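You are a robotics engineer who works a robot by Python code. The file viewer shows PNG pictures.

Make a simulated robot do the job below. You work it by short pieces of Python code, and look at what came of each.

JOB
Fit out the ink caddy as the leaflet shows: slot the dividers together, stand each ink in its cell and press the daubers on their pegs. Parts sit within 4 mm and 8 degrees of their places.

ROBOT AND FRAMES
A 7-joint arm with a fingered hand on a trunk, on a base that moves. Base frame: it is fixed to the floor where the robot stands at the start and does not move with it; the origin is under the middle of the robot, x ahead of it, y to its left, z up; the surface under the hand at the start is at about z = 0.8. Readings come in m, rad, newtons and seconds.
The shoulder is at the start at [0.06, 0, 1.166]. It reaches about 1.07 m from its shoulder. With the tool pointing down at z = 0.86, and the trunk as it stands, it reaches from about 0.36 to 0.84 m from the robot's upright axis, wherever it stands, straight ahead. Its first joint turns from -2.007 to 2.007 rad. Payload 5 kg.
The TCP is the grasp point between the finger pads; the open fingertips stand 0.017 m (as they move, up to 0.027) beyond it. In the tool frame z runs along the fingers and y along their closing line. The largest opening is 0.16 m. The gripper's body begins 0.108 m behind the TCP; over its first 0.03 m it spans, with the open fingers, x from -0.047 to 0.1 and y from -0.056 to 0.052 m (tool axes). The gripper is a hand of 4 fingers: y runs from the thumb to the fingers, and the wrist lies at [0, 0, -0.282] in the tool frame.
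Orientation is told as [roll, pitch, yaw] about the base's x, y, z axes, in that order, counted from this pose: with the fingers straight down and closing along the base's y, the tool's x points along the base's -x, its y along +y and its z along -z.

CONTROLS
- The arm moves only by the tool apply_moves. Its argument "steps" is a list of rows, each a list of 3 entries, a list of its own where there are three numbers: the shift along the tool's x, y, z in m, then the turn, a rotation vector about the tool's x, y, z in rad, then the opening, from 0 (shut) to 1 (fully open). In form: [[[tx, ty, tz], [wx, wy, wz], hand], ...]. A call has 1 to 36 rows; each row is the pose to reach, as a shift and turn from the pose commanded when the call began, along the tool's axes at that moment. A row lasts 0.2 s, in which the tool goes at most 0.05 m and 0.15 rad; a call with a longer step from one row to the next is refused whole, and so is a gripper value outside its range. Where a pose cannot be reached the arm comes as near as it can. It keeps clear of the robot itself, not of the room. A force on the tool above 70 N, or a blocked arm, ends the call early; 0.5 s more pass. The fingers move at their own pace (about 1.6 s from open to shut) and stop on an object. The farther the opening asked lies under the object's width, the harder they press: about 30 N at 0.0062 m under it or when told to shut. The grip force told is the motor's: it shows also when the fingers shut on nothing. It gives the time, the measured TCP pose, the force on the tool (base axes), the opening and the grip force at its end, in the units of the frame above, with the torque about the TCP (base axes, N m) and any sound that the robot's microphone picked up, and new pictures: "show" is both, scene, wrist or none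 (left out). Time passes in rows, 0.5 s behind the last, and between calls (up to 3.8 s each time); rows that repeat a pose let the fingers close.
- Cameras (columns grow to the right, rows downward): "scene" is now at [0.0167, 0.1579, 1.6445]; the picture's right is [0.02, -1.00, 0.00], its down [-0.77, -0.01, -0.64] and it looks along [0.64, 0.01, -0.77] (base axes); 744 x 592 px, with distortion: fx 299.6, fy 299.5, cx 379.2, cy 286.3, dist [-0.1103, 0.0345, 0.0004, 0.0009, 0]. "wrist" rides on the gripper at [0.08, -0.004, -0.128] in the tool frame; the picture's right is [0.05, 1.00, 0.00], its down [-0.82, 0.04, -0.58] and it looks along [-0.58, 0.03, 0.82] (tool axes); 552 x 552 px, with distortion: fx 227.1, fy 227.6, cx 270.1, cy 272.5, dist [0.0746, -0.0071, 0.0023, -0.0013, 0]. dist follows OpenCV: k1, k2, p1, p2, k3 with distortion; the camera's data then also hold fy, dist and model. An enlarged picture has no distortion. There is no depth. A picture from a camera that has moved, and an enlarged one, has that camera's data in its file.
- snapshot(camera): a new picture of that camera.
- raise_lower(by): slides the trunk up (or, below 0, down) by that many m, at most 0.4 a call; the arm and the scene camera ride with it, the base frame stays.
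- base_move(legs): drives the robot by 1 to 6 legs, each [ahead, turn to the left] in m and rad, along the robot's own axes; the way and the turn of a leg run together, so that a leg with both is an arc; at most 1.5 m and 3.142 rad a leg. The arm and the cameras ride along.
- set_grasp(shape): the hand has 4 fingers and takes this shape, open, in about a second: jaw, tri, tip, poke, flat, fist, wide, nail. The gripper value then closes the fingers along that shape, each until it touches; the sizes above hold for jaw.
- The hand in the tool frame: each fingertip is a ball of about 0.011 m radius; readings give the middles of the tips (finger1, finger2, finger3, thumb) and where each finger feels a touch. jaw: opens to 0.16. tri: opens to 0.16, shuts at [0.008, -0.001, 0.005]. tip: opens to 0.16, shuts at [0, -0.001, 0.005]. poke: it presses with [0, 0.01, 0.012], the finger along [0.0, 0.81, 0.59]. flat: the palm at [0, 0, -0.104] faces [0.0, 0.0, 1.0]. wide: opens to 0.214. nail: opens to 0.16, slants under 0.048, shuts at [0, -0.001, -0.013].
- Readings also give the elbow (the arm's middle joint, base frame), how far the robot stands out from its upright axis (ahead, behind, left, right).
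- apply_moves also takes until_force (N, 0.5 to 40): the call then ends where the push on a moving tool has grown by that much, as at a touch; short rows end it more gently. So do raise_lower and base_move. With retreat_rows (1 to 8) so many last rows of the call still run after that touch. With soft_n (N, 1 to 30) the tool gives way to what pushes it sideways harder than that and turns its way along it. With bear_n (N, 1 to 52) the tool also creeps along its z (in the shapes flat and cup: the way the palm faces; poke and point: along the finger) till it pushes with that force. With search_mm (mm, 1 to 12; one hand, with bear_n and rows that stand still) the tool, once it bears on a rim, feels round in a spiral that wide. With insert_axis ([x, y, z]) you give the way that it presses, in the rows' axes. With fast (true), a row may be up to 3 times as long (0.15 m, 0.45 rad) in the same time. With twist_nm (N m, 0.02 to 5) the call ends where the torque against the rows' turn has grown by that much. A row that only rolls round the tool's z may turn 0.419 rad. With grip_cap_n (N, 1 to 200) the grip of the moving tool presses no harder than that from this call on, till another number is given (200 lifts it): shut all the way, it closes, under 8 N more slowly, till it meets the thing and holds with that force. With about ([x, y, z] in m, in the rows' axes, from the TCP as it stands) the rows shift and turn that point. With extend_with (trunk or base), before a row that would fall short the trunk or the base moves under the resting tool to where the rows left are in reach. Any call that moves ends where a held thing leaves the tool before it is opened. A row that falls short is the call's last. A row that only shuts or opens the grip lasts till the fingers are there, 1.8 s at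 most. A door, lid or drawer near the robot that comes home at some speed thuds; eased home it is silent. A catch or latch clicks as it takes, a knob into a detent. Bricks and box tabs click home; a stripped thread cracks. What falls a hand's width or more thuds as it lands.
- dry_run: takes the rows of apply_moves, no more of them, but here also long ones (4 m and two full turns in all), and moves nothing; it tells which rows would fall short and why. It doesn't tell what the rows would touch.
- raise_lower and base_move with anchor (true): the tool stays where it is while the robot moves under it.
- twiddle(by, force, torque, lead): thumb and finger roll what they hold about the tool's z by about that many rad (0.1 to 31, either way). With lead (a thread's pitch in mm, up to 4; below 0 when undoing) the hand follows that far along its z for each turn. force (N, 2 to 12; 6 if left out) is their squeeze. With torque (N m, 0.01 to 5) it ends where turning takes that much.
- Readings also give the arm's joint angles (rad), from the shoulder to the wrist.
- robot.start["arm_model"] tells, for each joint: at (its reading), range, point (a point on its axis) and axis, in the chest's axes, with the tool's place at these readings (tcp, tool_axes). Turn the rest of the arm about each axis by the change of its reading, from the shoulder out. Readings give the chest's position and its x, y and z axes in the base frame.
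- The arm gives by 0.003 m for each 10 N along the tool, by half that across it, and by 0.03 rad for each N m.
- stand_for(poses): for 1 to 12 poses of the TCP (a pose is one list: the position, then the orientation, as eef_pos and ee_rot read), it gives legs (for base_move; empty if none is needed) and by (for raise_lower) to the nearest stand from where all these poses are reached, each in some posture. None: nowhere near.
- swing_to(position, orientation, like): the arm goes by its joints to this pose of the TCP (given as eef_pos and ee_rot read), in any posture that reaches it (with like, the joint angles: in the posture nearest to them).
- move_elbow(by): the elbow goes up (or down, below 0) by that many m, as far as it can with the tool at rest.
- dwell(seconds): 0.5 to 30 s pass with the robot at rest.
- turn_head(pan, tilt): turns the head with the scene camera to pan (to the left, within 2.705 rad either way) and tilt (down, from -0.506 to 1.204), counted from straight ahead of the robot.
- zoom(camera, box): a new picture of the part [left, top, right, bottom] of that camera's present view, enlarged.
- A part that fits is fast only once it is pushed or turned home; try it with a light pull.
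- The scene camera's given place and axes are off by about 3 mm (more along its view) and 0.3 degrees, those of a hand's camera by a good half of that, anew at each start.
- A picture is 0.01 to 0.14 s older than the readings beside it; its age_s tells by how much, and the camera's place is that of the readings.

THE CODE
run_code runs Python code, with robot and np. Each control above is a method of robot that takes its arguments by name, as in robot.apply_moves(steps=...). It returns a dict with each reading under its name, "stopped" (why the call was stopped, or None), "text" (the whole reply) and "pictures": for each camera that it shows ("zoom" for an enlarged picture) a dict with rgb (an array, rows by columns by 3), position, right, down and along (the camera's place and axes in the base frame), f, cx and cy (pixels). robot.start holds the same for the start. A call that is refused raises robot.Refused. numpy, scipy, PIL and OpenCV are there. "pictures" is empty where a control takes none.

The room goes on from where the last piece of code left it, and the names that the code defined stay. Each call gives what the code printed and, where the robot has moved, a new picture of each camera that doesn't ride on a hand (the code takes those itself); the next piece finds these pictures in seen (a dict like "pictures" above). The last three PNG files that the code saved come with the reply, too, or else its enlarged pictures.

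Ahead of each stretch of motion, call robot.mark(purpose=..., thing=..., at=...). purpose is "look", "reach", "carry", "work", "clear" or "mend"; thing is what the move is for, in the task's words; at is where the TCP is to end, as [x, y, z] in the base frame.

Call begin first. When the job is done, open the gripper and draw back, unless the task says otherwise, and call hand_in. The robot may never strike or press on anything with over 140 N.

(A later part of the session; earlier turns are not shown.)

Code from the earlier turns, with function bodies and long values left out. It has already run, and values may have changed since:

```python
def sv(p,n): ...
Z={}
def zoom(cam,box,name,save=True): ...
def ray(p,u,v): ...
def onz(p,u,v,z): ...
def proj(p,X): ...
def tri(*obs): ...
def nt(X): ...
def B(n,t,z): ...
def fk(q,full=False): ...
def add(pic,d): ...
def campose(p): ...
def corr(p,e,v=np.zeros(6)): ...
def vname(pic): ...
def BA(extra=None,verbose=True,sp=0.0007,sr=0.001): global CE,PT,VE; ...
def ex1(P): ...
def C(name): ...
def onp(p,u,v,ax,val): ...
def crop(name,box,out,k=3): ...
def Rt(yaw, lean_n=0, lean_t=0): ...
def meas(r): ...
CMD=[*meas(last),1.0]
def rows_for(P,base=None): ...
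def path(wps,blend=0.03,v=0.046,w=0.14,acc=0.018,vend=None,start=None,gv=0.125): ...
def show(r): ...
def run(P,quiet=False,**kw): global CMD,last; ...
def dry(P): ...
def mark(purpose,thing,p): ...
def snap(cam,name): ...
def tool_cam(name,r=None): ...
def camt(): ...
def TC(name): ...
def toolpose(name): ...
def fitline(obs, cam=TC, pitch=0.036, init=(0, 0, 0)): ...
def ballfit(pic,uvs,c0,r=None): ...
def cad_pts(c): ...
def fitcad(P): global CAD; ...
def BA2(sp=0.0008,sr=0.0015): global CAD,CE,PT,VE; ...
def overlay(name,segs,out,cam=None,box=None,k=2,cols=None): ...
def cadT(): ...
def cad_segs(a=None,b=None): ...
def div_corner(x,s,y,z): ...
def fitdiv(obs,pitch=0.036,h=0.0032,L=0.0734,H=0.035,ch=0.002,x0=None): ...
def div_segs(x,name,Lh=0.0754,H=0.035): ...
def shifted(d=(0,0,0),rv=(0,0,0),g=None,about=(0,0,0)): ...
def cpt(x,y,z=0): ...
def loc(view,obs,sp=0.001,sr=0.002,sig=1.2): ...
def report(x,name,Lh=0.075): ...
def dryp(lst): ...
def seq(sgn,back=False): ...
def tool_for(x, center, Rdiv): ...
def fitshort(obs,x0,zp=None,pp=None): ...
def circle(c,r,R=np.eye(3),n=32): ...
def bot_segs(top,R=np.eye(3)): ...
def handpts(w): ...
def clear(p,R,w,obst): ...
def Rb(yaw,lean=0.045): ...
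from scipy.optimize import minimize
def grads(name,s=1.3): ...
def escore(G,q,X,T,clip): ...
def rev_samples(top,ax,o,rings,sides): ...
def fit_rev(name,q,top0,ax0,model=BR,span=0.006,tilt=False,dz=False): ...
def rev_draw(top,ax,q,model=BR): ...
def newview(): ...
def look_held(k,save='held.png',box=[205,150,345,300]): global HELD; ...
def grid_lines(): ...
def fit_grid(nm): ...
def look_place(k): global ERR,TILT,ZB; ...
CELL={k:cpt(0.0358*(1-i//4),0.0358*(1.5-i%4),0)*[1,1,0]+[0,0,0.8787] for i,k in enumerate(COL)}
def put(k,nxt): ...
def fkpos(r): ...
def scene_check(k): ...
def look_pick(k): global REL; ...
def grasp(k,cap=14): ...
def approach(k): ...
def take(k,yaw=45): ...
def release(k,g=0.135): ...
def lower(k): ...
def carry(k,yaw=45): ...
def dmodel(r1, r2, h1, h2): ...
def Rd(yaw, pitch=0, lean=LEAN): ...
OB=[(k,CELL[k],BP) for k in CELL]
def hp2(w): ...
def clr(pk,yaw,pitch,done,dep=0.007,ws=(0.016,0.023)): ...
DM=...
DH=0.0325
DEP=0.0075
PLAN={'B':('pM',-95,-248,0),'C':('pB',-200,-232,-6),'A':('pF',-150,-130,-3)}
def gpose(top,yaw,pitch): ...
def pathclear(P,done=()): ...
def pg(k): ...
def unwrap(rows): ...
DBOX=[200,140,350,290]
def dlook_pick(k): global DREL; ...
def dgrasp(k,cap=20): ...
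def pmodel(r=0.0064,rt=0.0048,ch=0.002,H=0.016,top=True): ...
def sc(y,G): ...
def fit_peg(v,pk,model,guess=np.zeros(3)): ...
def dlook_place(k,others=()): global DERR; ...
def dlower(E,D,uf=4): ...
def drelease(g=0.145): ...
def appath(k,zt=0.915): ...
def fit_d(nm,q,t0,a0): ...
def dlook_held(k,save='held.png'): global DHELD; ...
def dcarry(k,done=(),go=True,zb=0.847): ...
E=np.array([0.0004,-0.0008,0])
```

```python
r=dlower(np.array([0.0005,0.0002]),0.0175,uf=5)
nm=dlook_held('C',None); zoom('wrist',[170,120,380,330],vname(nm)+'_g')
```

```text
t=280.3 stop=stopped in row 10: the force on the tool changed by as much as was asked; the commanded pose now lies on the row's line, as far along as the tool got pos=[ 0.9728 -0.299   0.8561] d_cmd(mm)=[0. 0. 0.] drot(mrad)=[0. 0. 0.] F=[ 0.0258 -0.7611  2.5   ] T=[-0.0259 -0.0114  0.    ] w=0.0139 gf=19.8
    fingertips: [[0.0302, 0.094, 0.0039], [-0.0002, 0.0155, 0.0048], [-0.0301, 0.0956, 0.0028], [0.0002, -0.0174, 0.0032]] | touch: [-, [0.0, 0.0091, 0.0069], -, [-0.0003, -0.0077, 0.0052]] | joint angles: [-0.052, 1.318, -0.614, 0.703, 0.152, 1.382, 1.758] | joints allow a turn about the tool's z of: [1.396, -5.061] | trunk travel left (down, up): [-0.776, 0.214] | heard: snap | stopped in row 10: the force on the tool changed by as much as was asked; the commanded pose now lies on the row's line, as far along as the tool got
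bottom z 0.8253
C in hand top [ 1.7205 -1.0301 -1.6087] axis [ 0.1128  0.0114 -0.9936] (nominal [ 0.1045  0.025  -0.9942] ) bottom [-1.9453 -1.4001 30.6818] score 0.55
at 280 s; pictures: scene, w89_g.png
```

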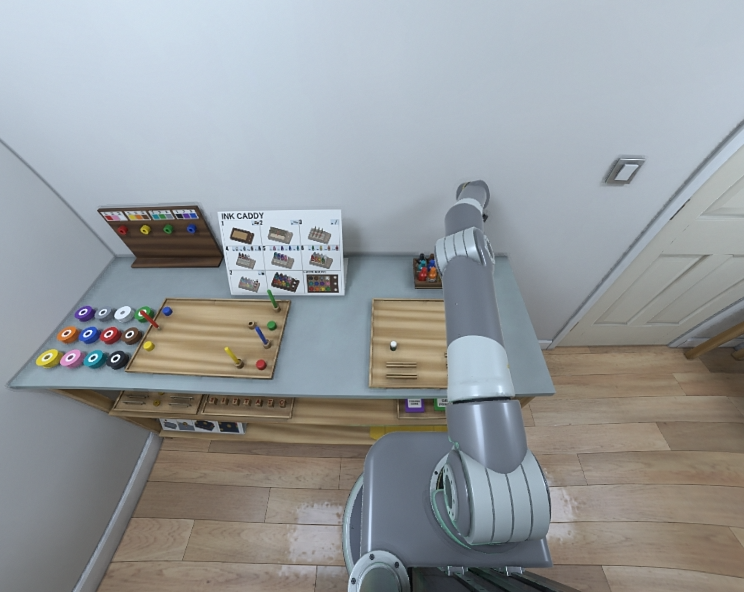

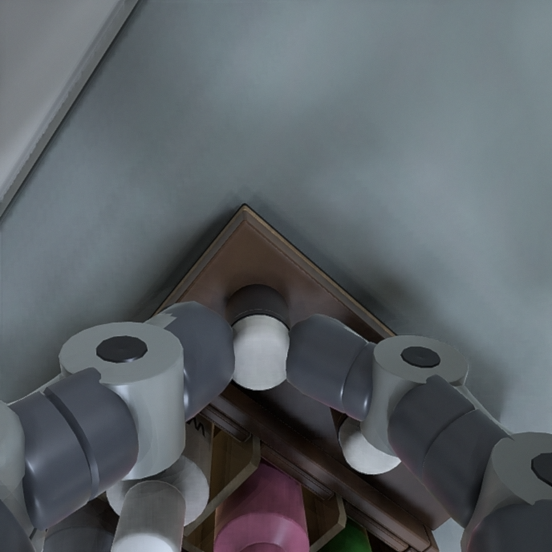

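```python
drelease()
h,P=appath('A',0.938); pathclear(P,['pM','pB'])
tx=robot.dry_run(steps=rows_for(P))['text']; print(tx)
ob=OB+[(o,np.r_[PT[o][:2],0.8565],[(0,0.0093)]) for o in ('pM',)]
if min(clear(p,R,max(g*0.16,0.017),ob)[0] for p,R,g in P[1:])>0.008 and 'every row is in reach' in tx:
    mark('reach','dauber',h); r=run(P); nm=dlook_pick('A'); zoom('scene',[415,240,480,296],'s_c')
```

```text
released 0.0226 0.0 None None
rows 17 clear(mm) [3, 23, 41, 37, 33, 28, 39, 68, 86, 105, 125, 141, 158, 161, 159, 158, 157] wall 6
every row is in reach
fingertips at the last pose, as now bent (base frame): [[0.699, 0.144, 0.851], [0.608, 0.179, 0.835], [0.661, 0.097, 0.847], [0.574, 0.207, 0.836]]
t=285.5 stop=None pos=[ 0.6223 -0.0341  0.8389] d_cmd(mm)=[1.2764 1.3512 0.6084] drot(mrad)=[-0.2763  2.5461 -3.2633] F=[-0.4609 -0.3572  0.1   ] T=[ 0.    0.   -0.03] w=0.0307 gf=0.0
    fingertips: [[0.0297, 0.1236, -0.0154], [0.0002, 0.0261, 0.0058], [-0.0296, 0.122, -0.0115], [0.0003, -0.028, 0.0044]] | joint angles: [-0.48, 0.565, -0.201, 2.22, 0.202, 0.375, 0.988] | joints allow a turn about the tool's z of: [3.142, -5.061] | trunk travel left (down, up): [-0.776, 0.214]
A seen-map(mm) [1.5683 1.6983 0.    ] score 0.86 needed shift [-0.634  -0.1893 -2.4624]
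at 285 s; pictures: scene, pick.png, s_c.png
```

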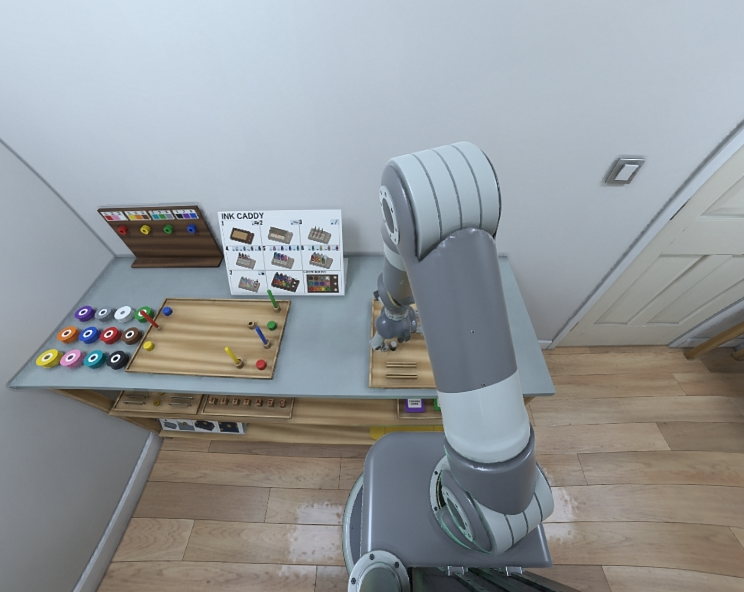

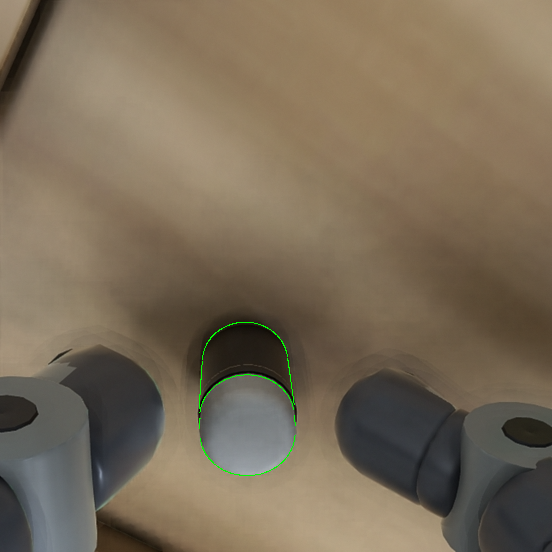

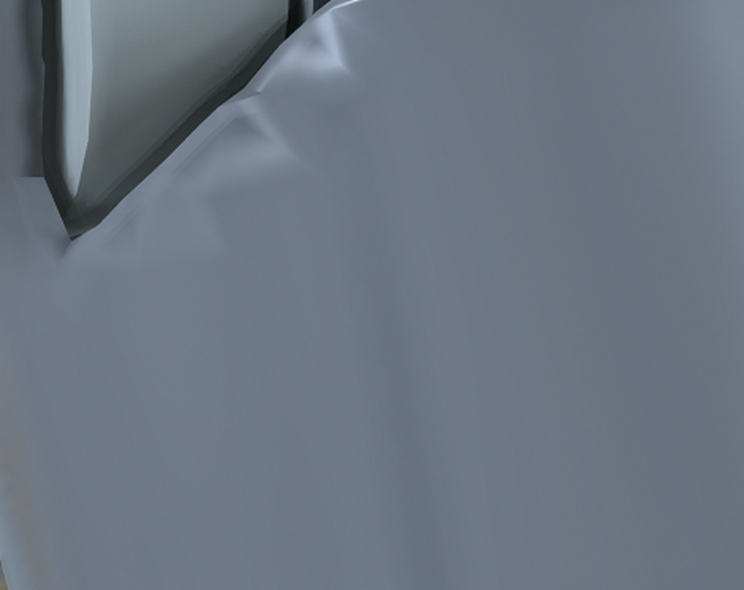

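```python
dgrasp('A')
P=dcarry('A',['pM','pB'],go=False,zb=0.8465); tx=robot.dry_run(steps=rows_for(P))['text']; print(tx); print(np.round([p for p,_,_ in P],3))
# the held dauber against the bottles
for p,R,g in P:
    b=p+R@(DHELD[0]-DHELD[1]*DH); print(np.round(b,3), round(min(np.hypot(*(b-CELL[k])[:2]) for k in CELL),3),end=' ; ')
```

```text
t=287.2 stop=None pos=[ 0.6219 -0.0351  0.8385] d_cmd(mm)=[1.5116 0.5153 1.9321] drot(mrad)=[-0.2763  2.5461 -3.2633] F=[0.3314 0.3003 0.2   ] T=[0.0073 0.0186 0.01  ] w=0.0139 gf=20.3
    fingertips: [[0.0293, 0.112, -0.0057], [0.0007, 0.0154, 0.0051], [-0.0299, 0.1108, -0.0043], [0.0005, -0.0173, 0.0042]] | touch: [-, [-0.0013, 0.0087, 0.0064], -, [-0.0016, -0.0079, 0.0065]] | joint angles: [-0.476, 0.569, -0.197, 2.222, 0.204, 0.37, 0.986] | joints allow a turn about the tool's z of: [3.142, -5.061] | trunk travel left (down, up): [-0.776, 0.214]
A in hand top [ 0.5157 -0.2653 -2.5256] axis [ 0.0754  0.032  -0.9966] (nominal [ 0.0523  0.025  -0.9983] ) bottom [-1.9349 -1.3063 29.8652] score 0.47
rows 14 clear(mm) [159, 162, 145, 112, 81, 54, 33, 22, 37, 40, 34, 24, 19, 12] wall 33
every row is in reach
fingertips at the last pose, as now bent (base frame): [[1.054, 0.034, 0.886], [0.954, 0.037, 0.872], [1.033, -0.023, 0.882], [0.922, 0.047, 0.873]]
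[[ 0.62  -0.036  0.852]
 [ 0.621 -0.036  0.879]
 [ 0.641 -0.056  0.897]
 [ 0.673 -0.088  0.901]
 [ 0.706 -0.12   0.905]
 [ 0.739 -0.152  0.908]
 [ 0.771 -0.184  0.912]
 [ 0.804 -0.217  0.915]
 [ 0.836 -0.249  0.919]
 [ 0.868 -0.28   0.923]
 [ 0.886 -0.298  0.917]
 [ 0.89  -0.302  0.898]
 [ 0.89  -0.302  0.886]
 [ 0.89  -0.302  0.876]]
[ 0.62  -0.035  0.822] 0.294 ; [ 0.62  -0.036  0.849] 0.293 ; [ 0.64  -0.056  0.867] 0.267 ; [ 0.673 -0.088  0.871] 0.227 ; [ 0.705 -0.12   0.875] 0.189 ; [ 0.738 -0.152  0.878] 0.155 ; [ 0.77  -0.184  0.882] 0.123 ; [ 0.803 -0.216  0.885] 0.09 ; [ 0.836 -0.249  0.889] 0.058 ; [ 0.868 -0.28   0.893] 0.039 ; [ 0.885 -0.298  0.887] 0.047 ; [ 0.889 -0.301  0.868] 0.05 ; [ 0.889 -0.301  0.856] 0.05 ; [ 0.889 -0.301  0.846] 0.05 ;
at 287 s; pictures: scene, held.png
```

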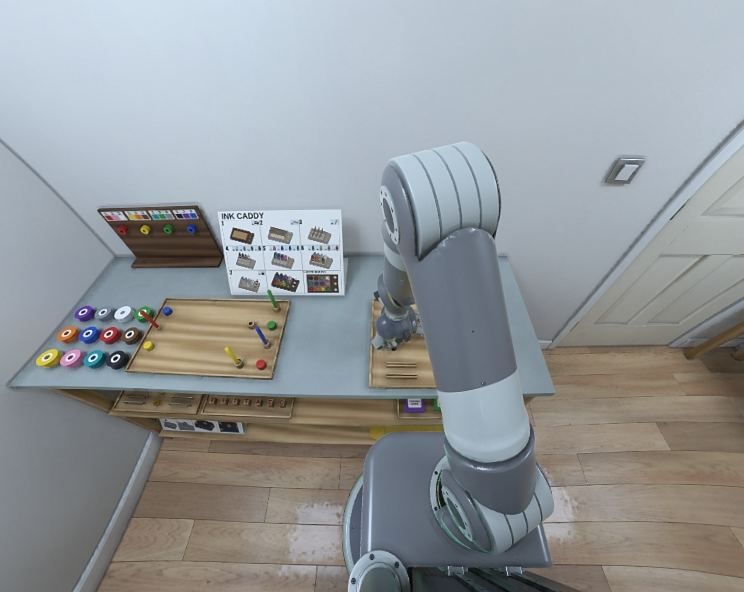

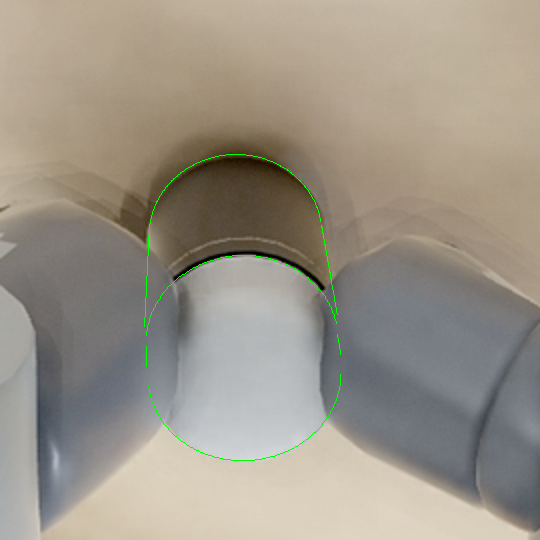

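```python
dcarry('A',['pM','pB'],zb=0.8465)
res=dlook_place('A')
```

```text
rows 14 clear(mm) [159, 162, 145, 112, 81, 54, 33, 22, 37, 40, 34, 24, 19, 12] wall 33
t=290.5 stop=None pos=[ 0.8913 -0.3025  0.8768] d_cmd(mm)=[ 1.6002 -0.9874  0.3512] drot(mrad)=[ 3.3408 -0.1511 -2.2729] F=[-0.2538 -0.6524  0.5   ] T=[-0.0114  0.0259 -0.02  ] w=0.0139 gf=20.0
    fingertips: [[0.0299, 0.0959, 0.0046], [0.0007, 0.0154, 0.0051], [-0.0302, 0.0959, 0.0039], [0.0005, -0.0173, 0.0042]] | touch: [-, [-0.0012, 0.0088, 0.0063], -, [-0.0005, -0.0083, 0.0051]] | joint angles: [0.134, 0.969, -0.155, 1.23, -0.077, 1.07, 0.063] | joints allow a turn about the tool's z of: [3.665, -3.491] | trunk travel left (down, up): [-0.776, 0.214]
A in hand top [ 0.2614 -0.5936 -1.7887] axis [ 0.0752  0.0171 -0.997 ] (nominal [ 0.0523  0.025  -0.9983] ) bottom [-2.1816 -1.1499 30.6146] score 0.48
pF seen-map [-1.0482  0.1972  0.    ] 0.72
  via pF [-1.7     2.1592 -6.068 ]
axis [0.0091 0.0199 0.9998] tool [ 0.8888 -0.3033  0.8769] cmd [ 0.8897 -0.3015  0.8764] fk [ 0.8907 -0.3012  0.8766]
at 290 s; pictures: scene, place.png
```

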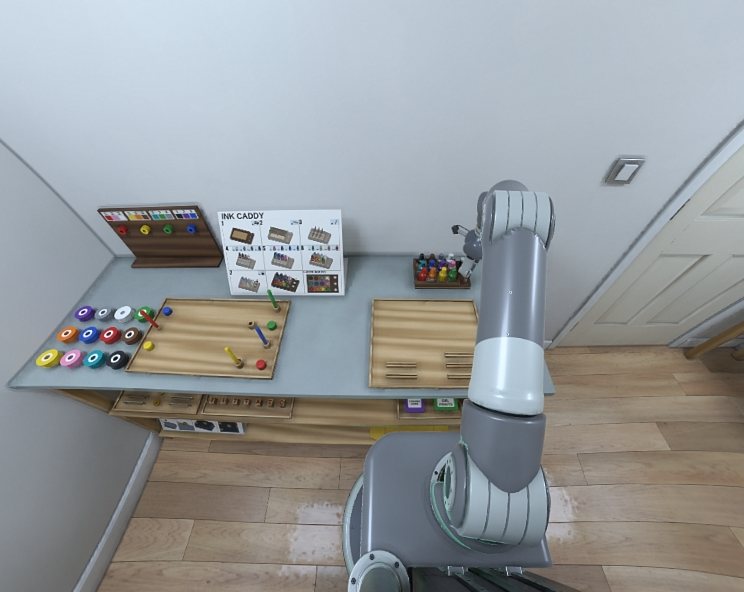

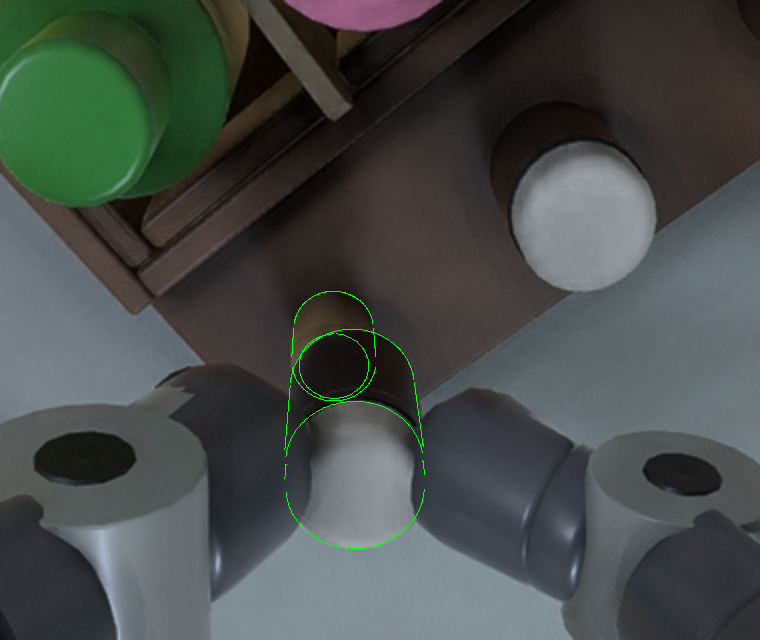

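```python
E=np.array([-0.0016,0.0018,0]); mark('carry','dauber',CMD[0]+E-[0,0,0.021])
r=run([shifted(E*0.8-[0,0,0.0015]),shifted(E-[0,0,0.0035])],until_force=3)
res=dlook_place('A')
```

```text
t=291.2 stop=None pos=[ 0.8867 -0.3006  0.8725] d_cmd(mm)=[-1.3302 -0.9177 -0.4488] drot(mrad)=[ 3.3408 -0.1511 -2.2729] F=[ 0.4971  0.4504 -0.3   ] T=[ 0.    0.   -0.01] w=0.0139 gf=20.5
    fingertips: [[0.0299, 0.0959, 0.0046], [0.0007, 0.0154, 0.0051], [-0.0302, 0.0959, 0.0039], [0.0005, -0.0173, 0.0042]] | touch: [-, [-0.0009, 0.0091, 0.0067], -, [-0.0011, -0.0089, 0.0057]] | joint angles: [0.133, 0.965, -0.154, 1.248, -0.07, 1.051, 0.068] | joints allow a turn about the tool's z of: [3.665, -3.491] | trunk travel left (down, up): [-0.776, 0.214]
A in hand top [ 0.2372 -0.5788 -1.7547] axis [ 0.0742  0.0171 -0.9971] (nominal [ 0.0523  0.025  -0.9983] ) bottom [-2.1754 -1.1352 30.6508] score 0.48
pF seen-map [0.2438 0.6227 0.    ] 0.67
  via pF [ 1.0933 -0.1814 -2.9878]
axis [0.0076 0.0207 0.9998] tool [ 0.8873 -0.3005  0.8738] cmd [ 0.8881 -0.2997  0.8729] fk [ 0.888  -0.3002  0.8731]
at 291 s; pictures: scene, place.png
```

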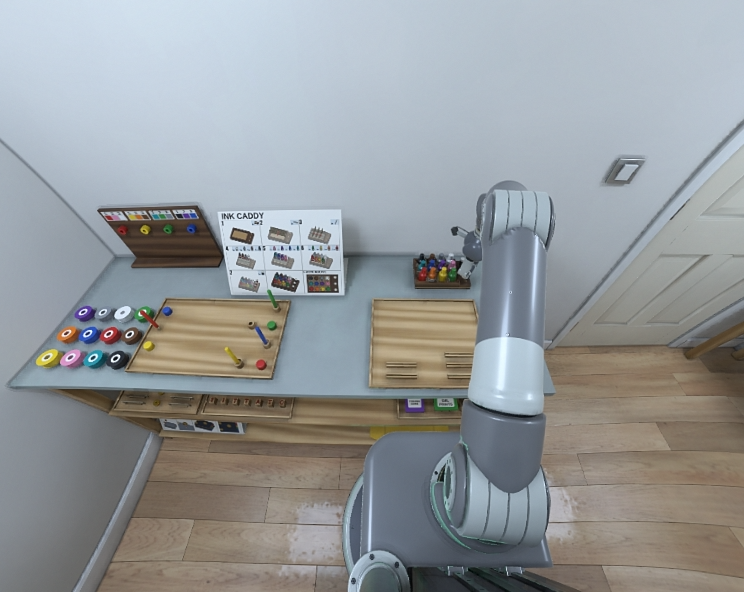

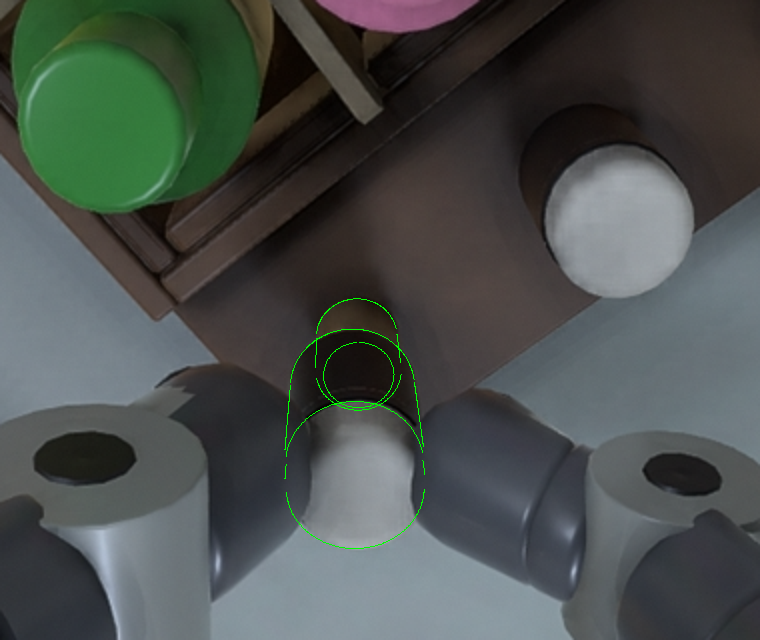

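```python
r=dlower(np.array([0.0006,-0.0003]),0.0185,uf=5)
nm=dlook_held('A',None); zoom('wrist',[170,120,380,330],vname(nm)+'_g')
```

```text
t=294.0 stop=stopped in row 11: the force on the tool changed by as much as was asked; the commanded pose now lies on the row's line, as far along as the tool got pos=[ 0.8887 -0.3     0.857 ] d_cmd(mm)=[0. 0. 0.] drot(mrad)=[0. 0. 0.] F=[-1.5895  1.1548  1.    ] T=[-0.0409  0.0052  0.    ] w=0.0137 gf=20.2
    fingertips: [[0.0299, 0.0959, 0.0046], [0.0007, 0.0154, 0.0051], [-0.0302, 0.0959, 0.0039], [0.0005, -0.0173, 0.0042]] | touch: [-, [-0.0006, 0.0088, 0.0064], -, [-0.0017, -0.0084, 0.0058]] | joint angles: [0.133, 0.997, -0.15, 1.236, -0.061, 1.028, 0.075] | joints allow a turn about the tool's z of: [3.665, -3.491] | trunk travel left (down, up): [-0.776, 0.214] | heard: snap | stopped in row 11: the force on the tool changed by as much as was asked; the commanded pose now lies on the row's line, as far along as the tool got
bottom z 0.8255
A in hand top [ 0.3468 -0.4555 -1.9752] axis [ 0.0651  0.0162 -0.9977] (nominal [ 0.0523  0.025  -0.9983] ) bottom [-1.77   -0.9825 30.4515] score 0.55
at 294 s; pictures: scene, w94_g.png
```

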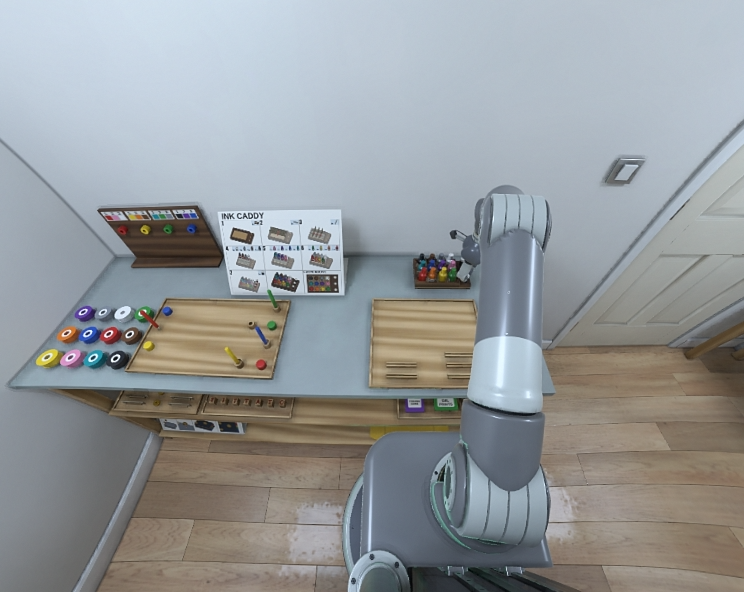

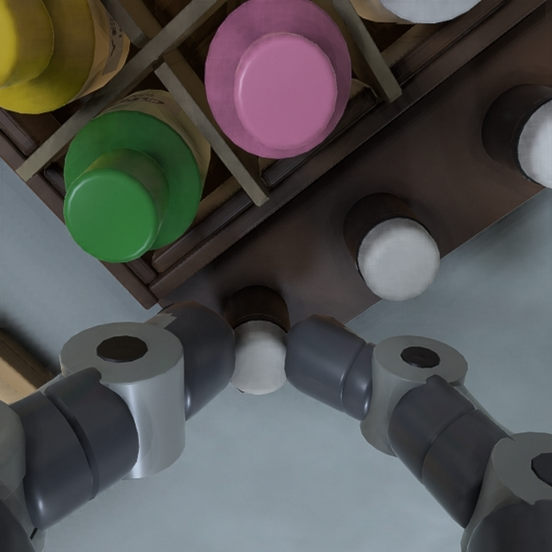

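```python
drelease()
p0=CMD[0].copy(); Rn=CMD[1].copy(); g0=CMD[2]; e=np.array([0.75,-0.33,1.0])
P=path([(p0+[0,0,0.022],Rn,g0,0.02),(np.r_[p0[:2],0.93],Rn,g0),(e,Rn,0.8)],blend=0.026)
pathclear(P,['pM','pB']); mark('clear','ink caddy',e); r=run(P)
zoom('scene',[408,243,478,297],'s_c'); snap('wrist','w_full')
```

```text
released 0.023 0.0 None None
rows 10 clear(mm) [8, 20, 39, 65, 88, 103, 121, 139, 150, 155] wall 34
t=297.5 stop=None pos=[ 0.7502 -0.3297  1.0015] d_cmd(mm)=[0.202  0.2839 1.5   ] drot(mrad)=[2.3253 5.8726 0.3238] F=[ 0.7456 -0.29   -0.4   ] T=[-0.0186  0.0073 -0.01  ] w=0.1129 gf=0.0
    fingertips: [[0.0296, 0.1233, -0.0124], [-0.0005, 0.0707, 0.0065], [-0.0302, 0.1211, -0.0129], [-0.0003, -0.0715, 0.0051]] | joint angles: [0.178, 0.506, -0.195, 1.717, -0.106, 1.049, -0.038] | joints allow a turn about the tool's z of: [4.712, -3.491] | trunk travel left (down, up): [-0.776, 0.214]
at 298 s; pictures: scene, s_c.png, w_full.png
```

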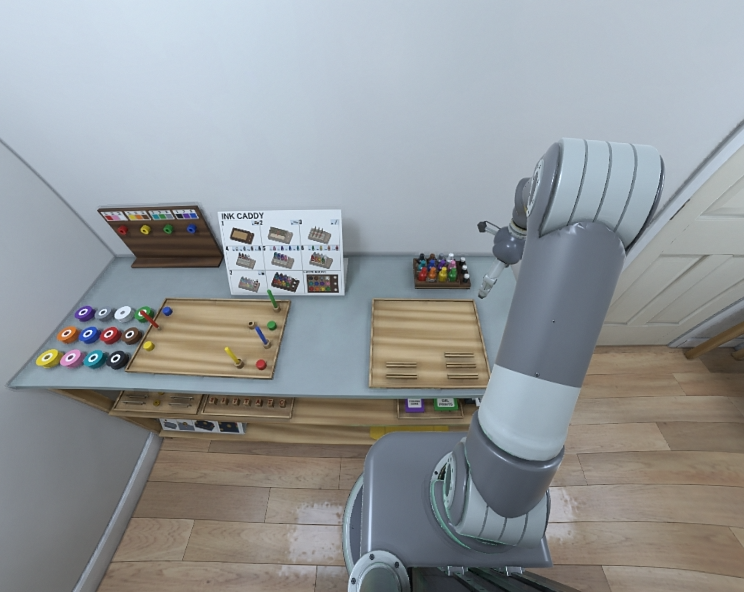

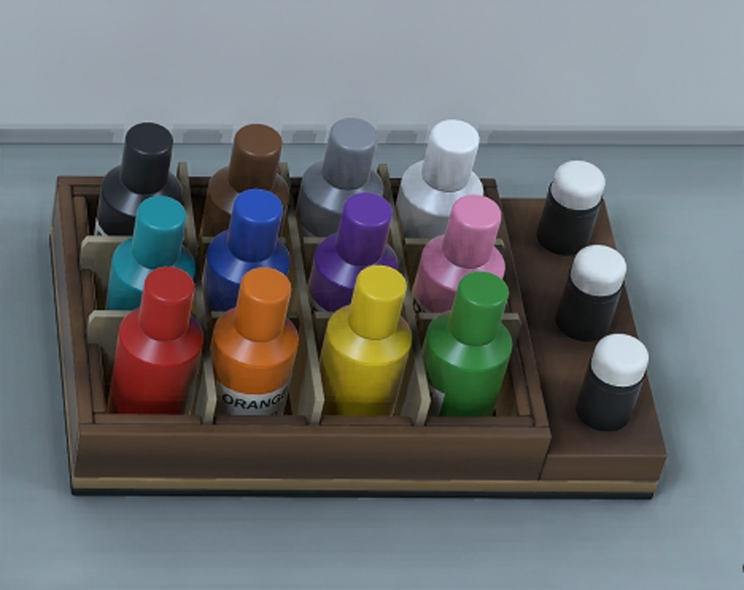

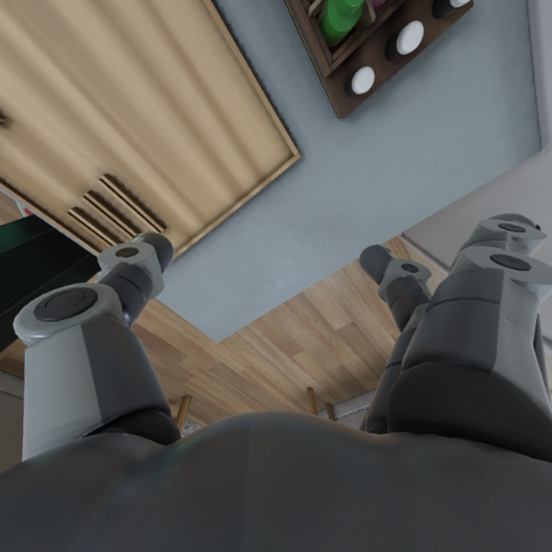

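```python
zoom('scene',[408,243,478,297],'s90_c',save=False); nm='s90_c'
Lg=grid_lines(); X=np.concatenate([np.linspace(a,b,50) for a,b in Lg]); T=np.concatenate([np.tile((b-a)/np.linalg.norm(b-a),(50,1)) for a,b in Lg])
x=np.zeros(2)
for s,c in ((2.0,0.02),(1.0,0.04)):
    G=grads(nm,s)
    f=lambda y:-escore(G,corr(Z[nm],CE['s'],np.r_[y/1000,0,0,0,0]),X,T,c)+0.001*(y@y)
    if s>1.5: x=min((np.array([a,b]) for a in np.arange(-2.5,2.6,0.5) for b in np.arange(-2.5,2.6,0.5)),key=f)
    x=minimize(f,x,method='Nelder-Mead',options=dict(initial_simplex=np.vstack([x,x+0.3*np.eye(2)]))).x
VE['s90']=np.r_[x/1000,0,0,0,0]; print('view corr',x); q=C(nm)
CAP=([(0.0004,0.0081,1.6,4.68,30),(0.019,0.0083,-1.2,1.2,12)],[(0.002,0.017,0.0082,10),(0.026,0.034,0.0142,5)])
segs=[list(l) for l in Lg]; cols=[(255,255,0)]*len(segs); OFFS={}
for k in CELL:
    top,ax,s=fit_rev(nm,q,CELL[k],[0,0,1],model=CAP,span=0.005); d=(top-CELL[k])[:2]*1000; OFFS[k]=d
    print(f'{k:7s}',np.round(d,1),round(np.linalg.norm(d),1),round(s,2)); rd=rev_draw(top,ax,q,CAP); segs+=rd; cols+=[(0,255,0)]*len(rd)
for k in ('pB','pM','pF'):
    t0=np.r_[PT[k][:2],0.8252+DH]; top,ax,s=fit_rev(nm,q,t0,[0,0,1],model=DM,span=0.005); print(k,np.round((top-t0)*1000,1),round(s,2)); rd=rev_draw(top,ax,q,DM); segs+=rd; cols+=[(0,255,0)]*len(rd)
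overlay(nm,segs,'final.png',k=2,cols=cols,box=(30,90,700,520))
zoom('scene',[302,270,346,298],'s_above')
```

```text
view corr [-0.8995  0.8269]
black   [-0.1  0.1] 0.1 0.95
brown   [ 0.5 -2. ] 2.1 0.95
grey    [ 3.  -0.1] 3.0 0.8
white   [2.2 0.2] 2.2 0.88
teal    [-0.9 -1.3] 1.6 0.95
blue    [3.  1.1] 3.1 0.96
purple  [ 1.7 -0.4] 1.7 0.88
pink    [ 0.9 -1.7] 1.9 0.9
red     [ 1.4 -1. ] 1.7 0.96
orange  [1.1 2.6] 2.9 0.97
yellow  [ 2.4 -0.5] 2.5 0.98
green   [0.1 1.5] 1.5 0.94
pB [-2.3  1.7  0. ] 0.97
pM [-2.4  1.3  0. ] 0.93
pF [-1.9  1.8  0. ] 0.94
at 298 s; pictures: final.png, s_above.png
```

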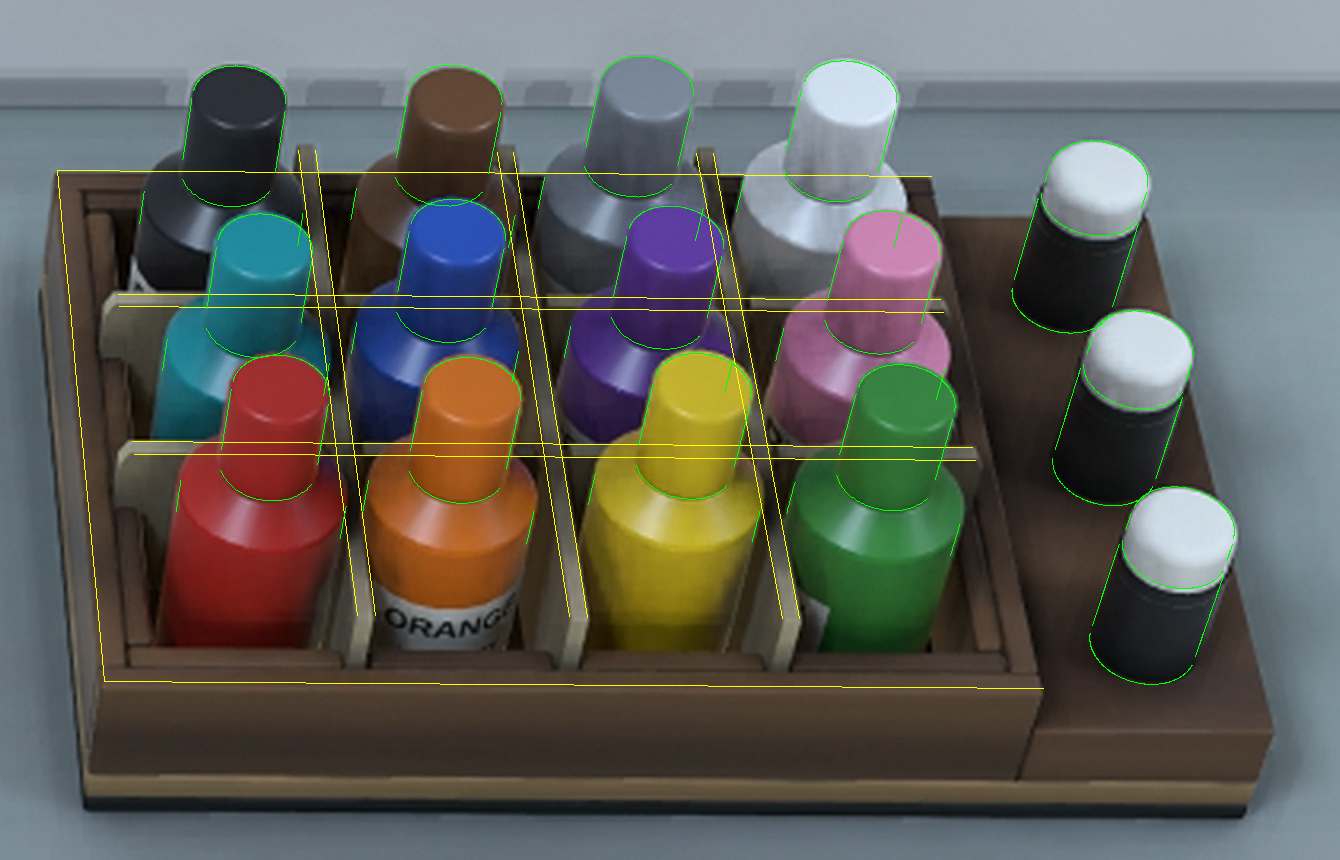

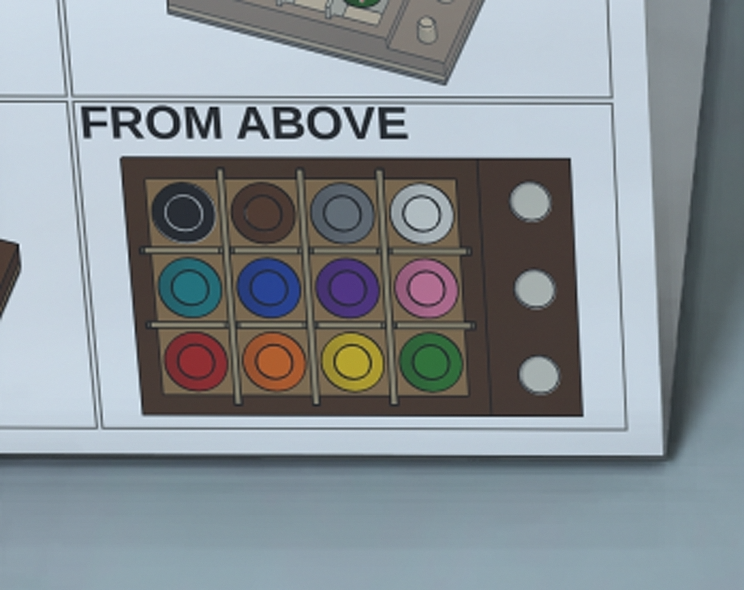

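Request:
hand_in()

```text
Handed in.
```

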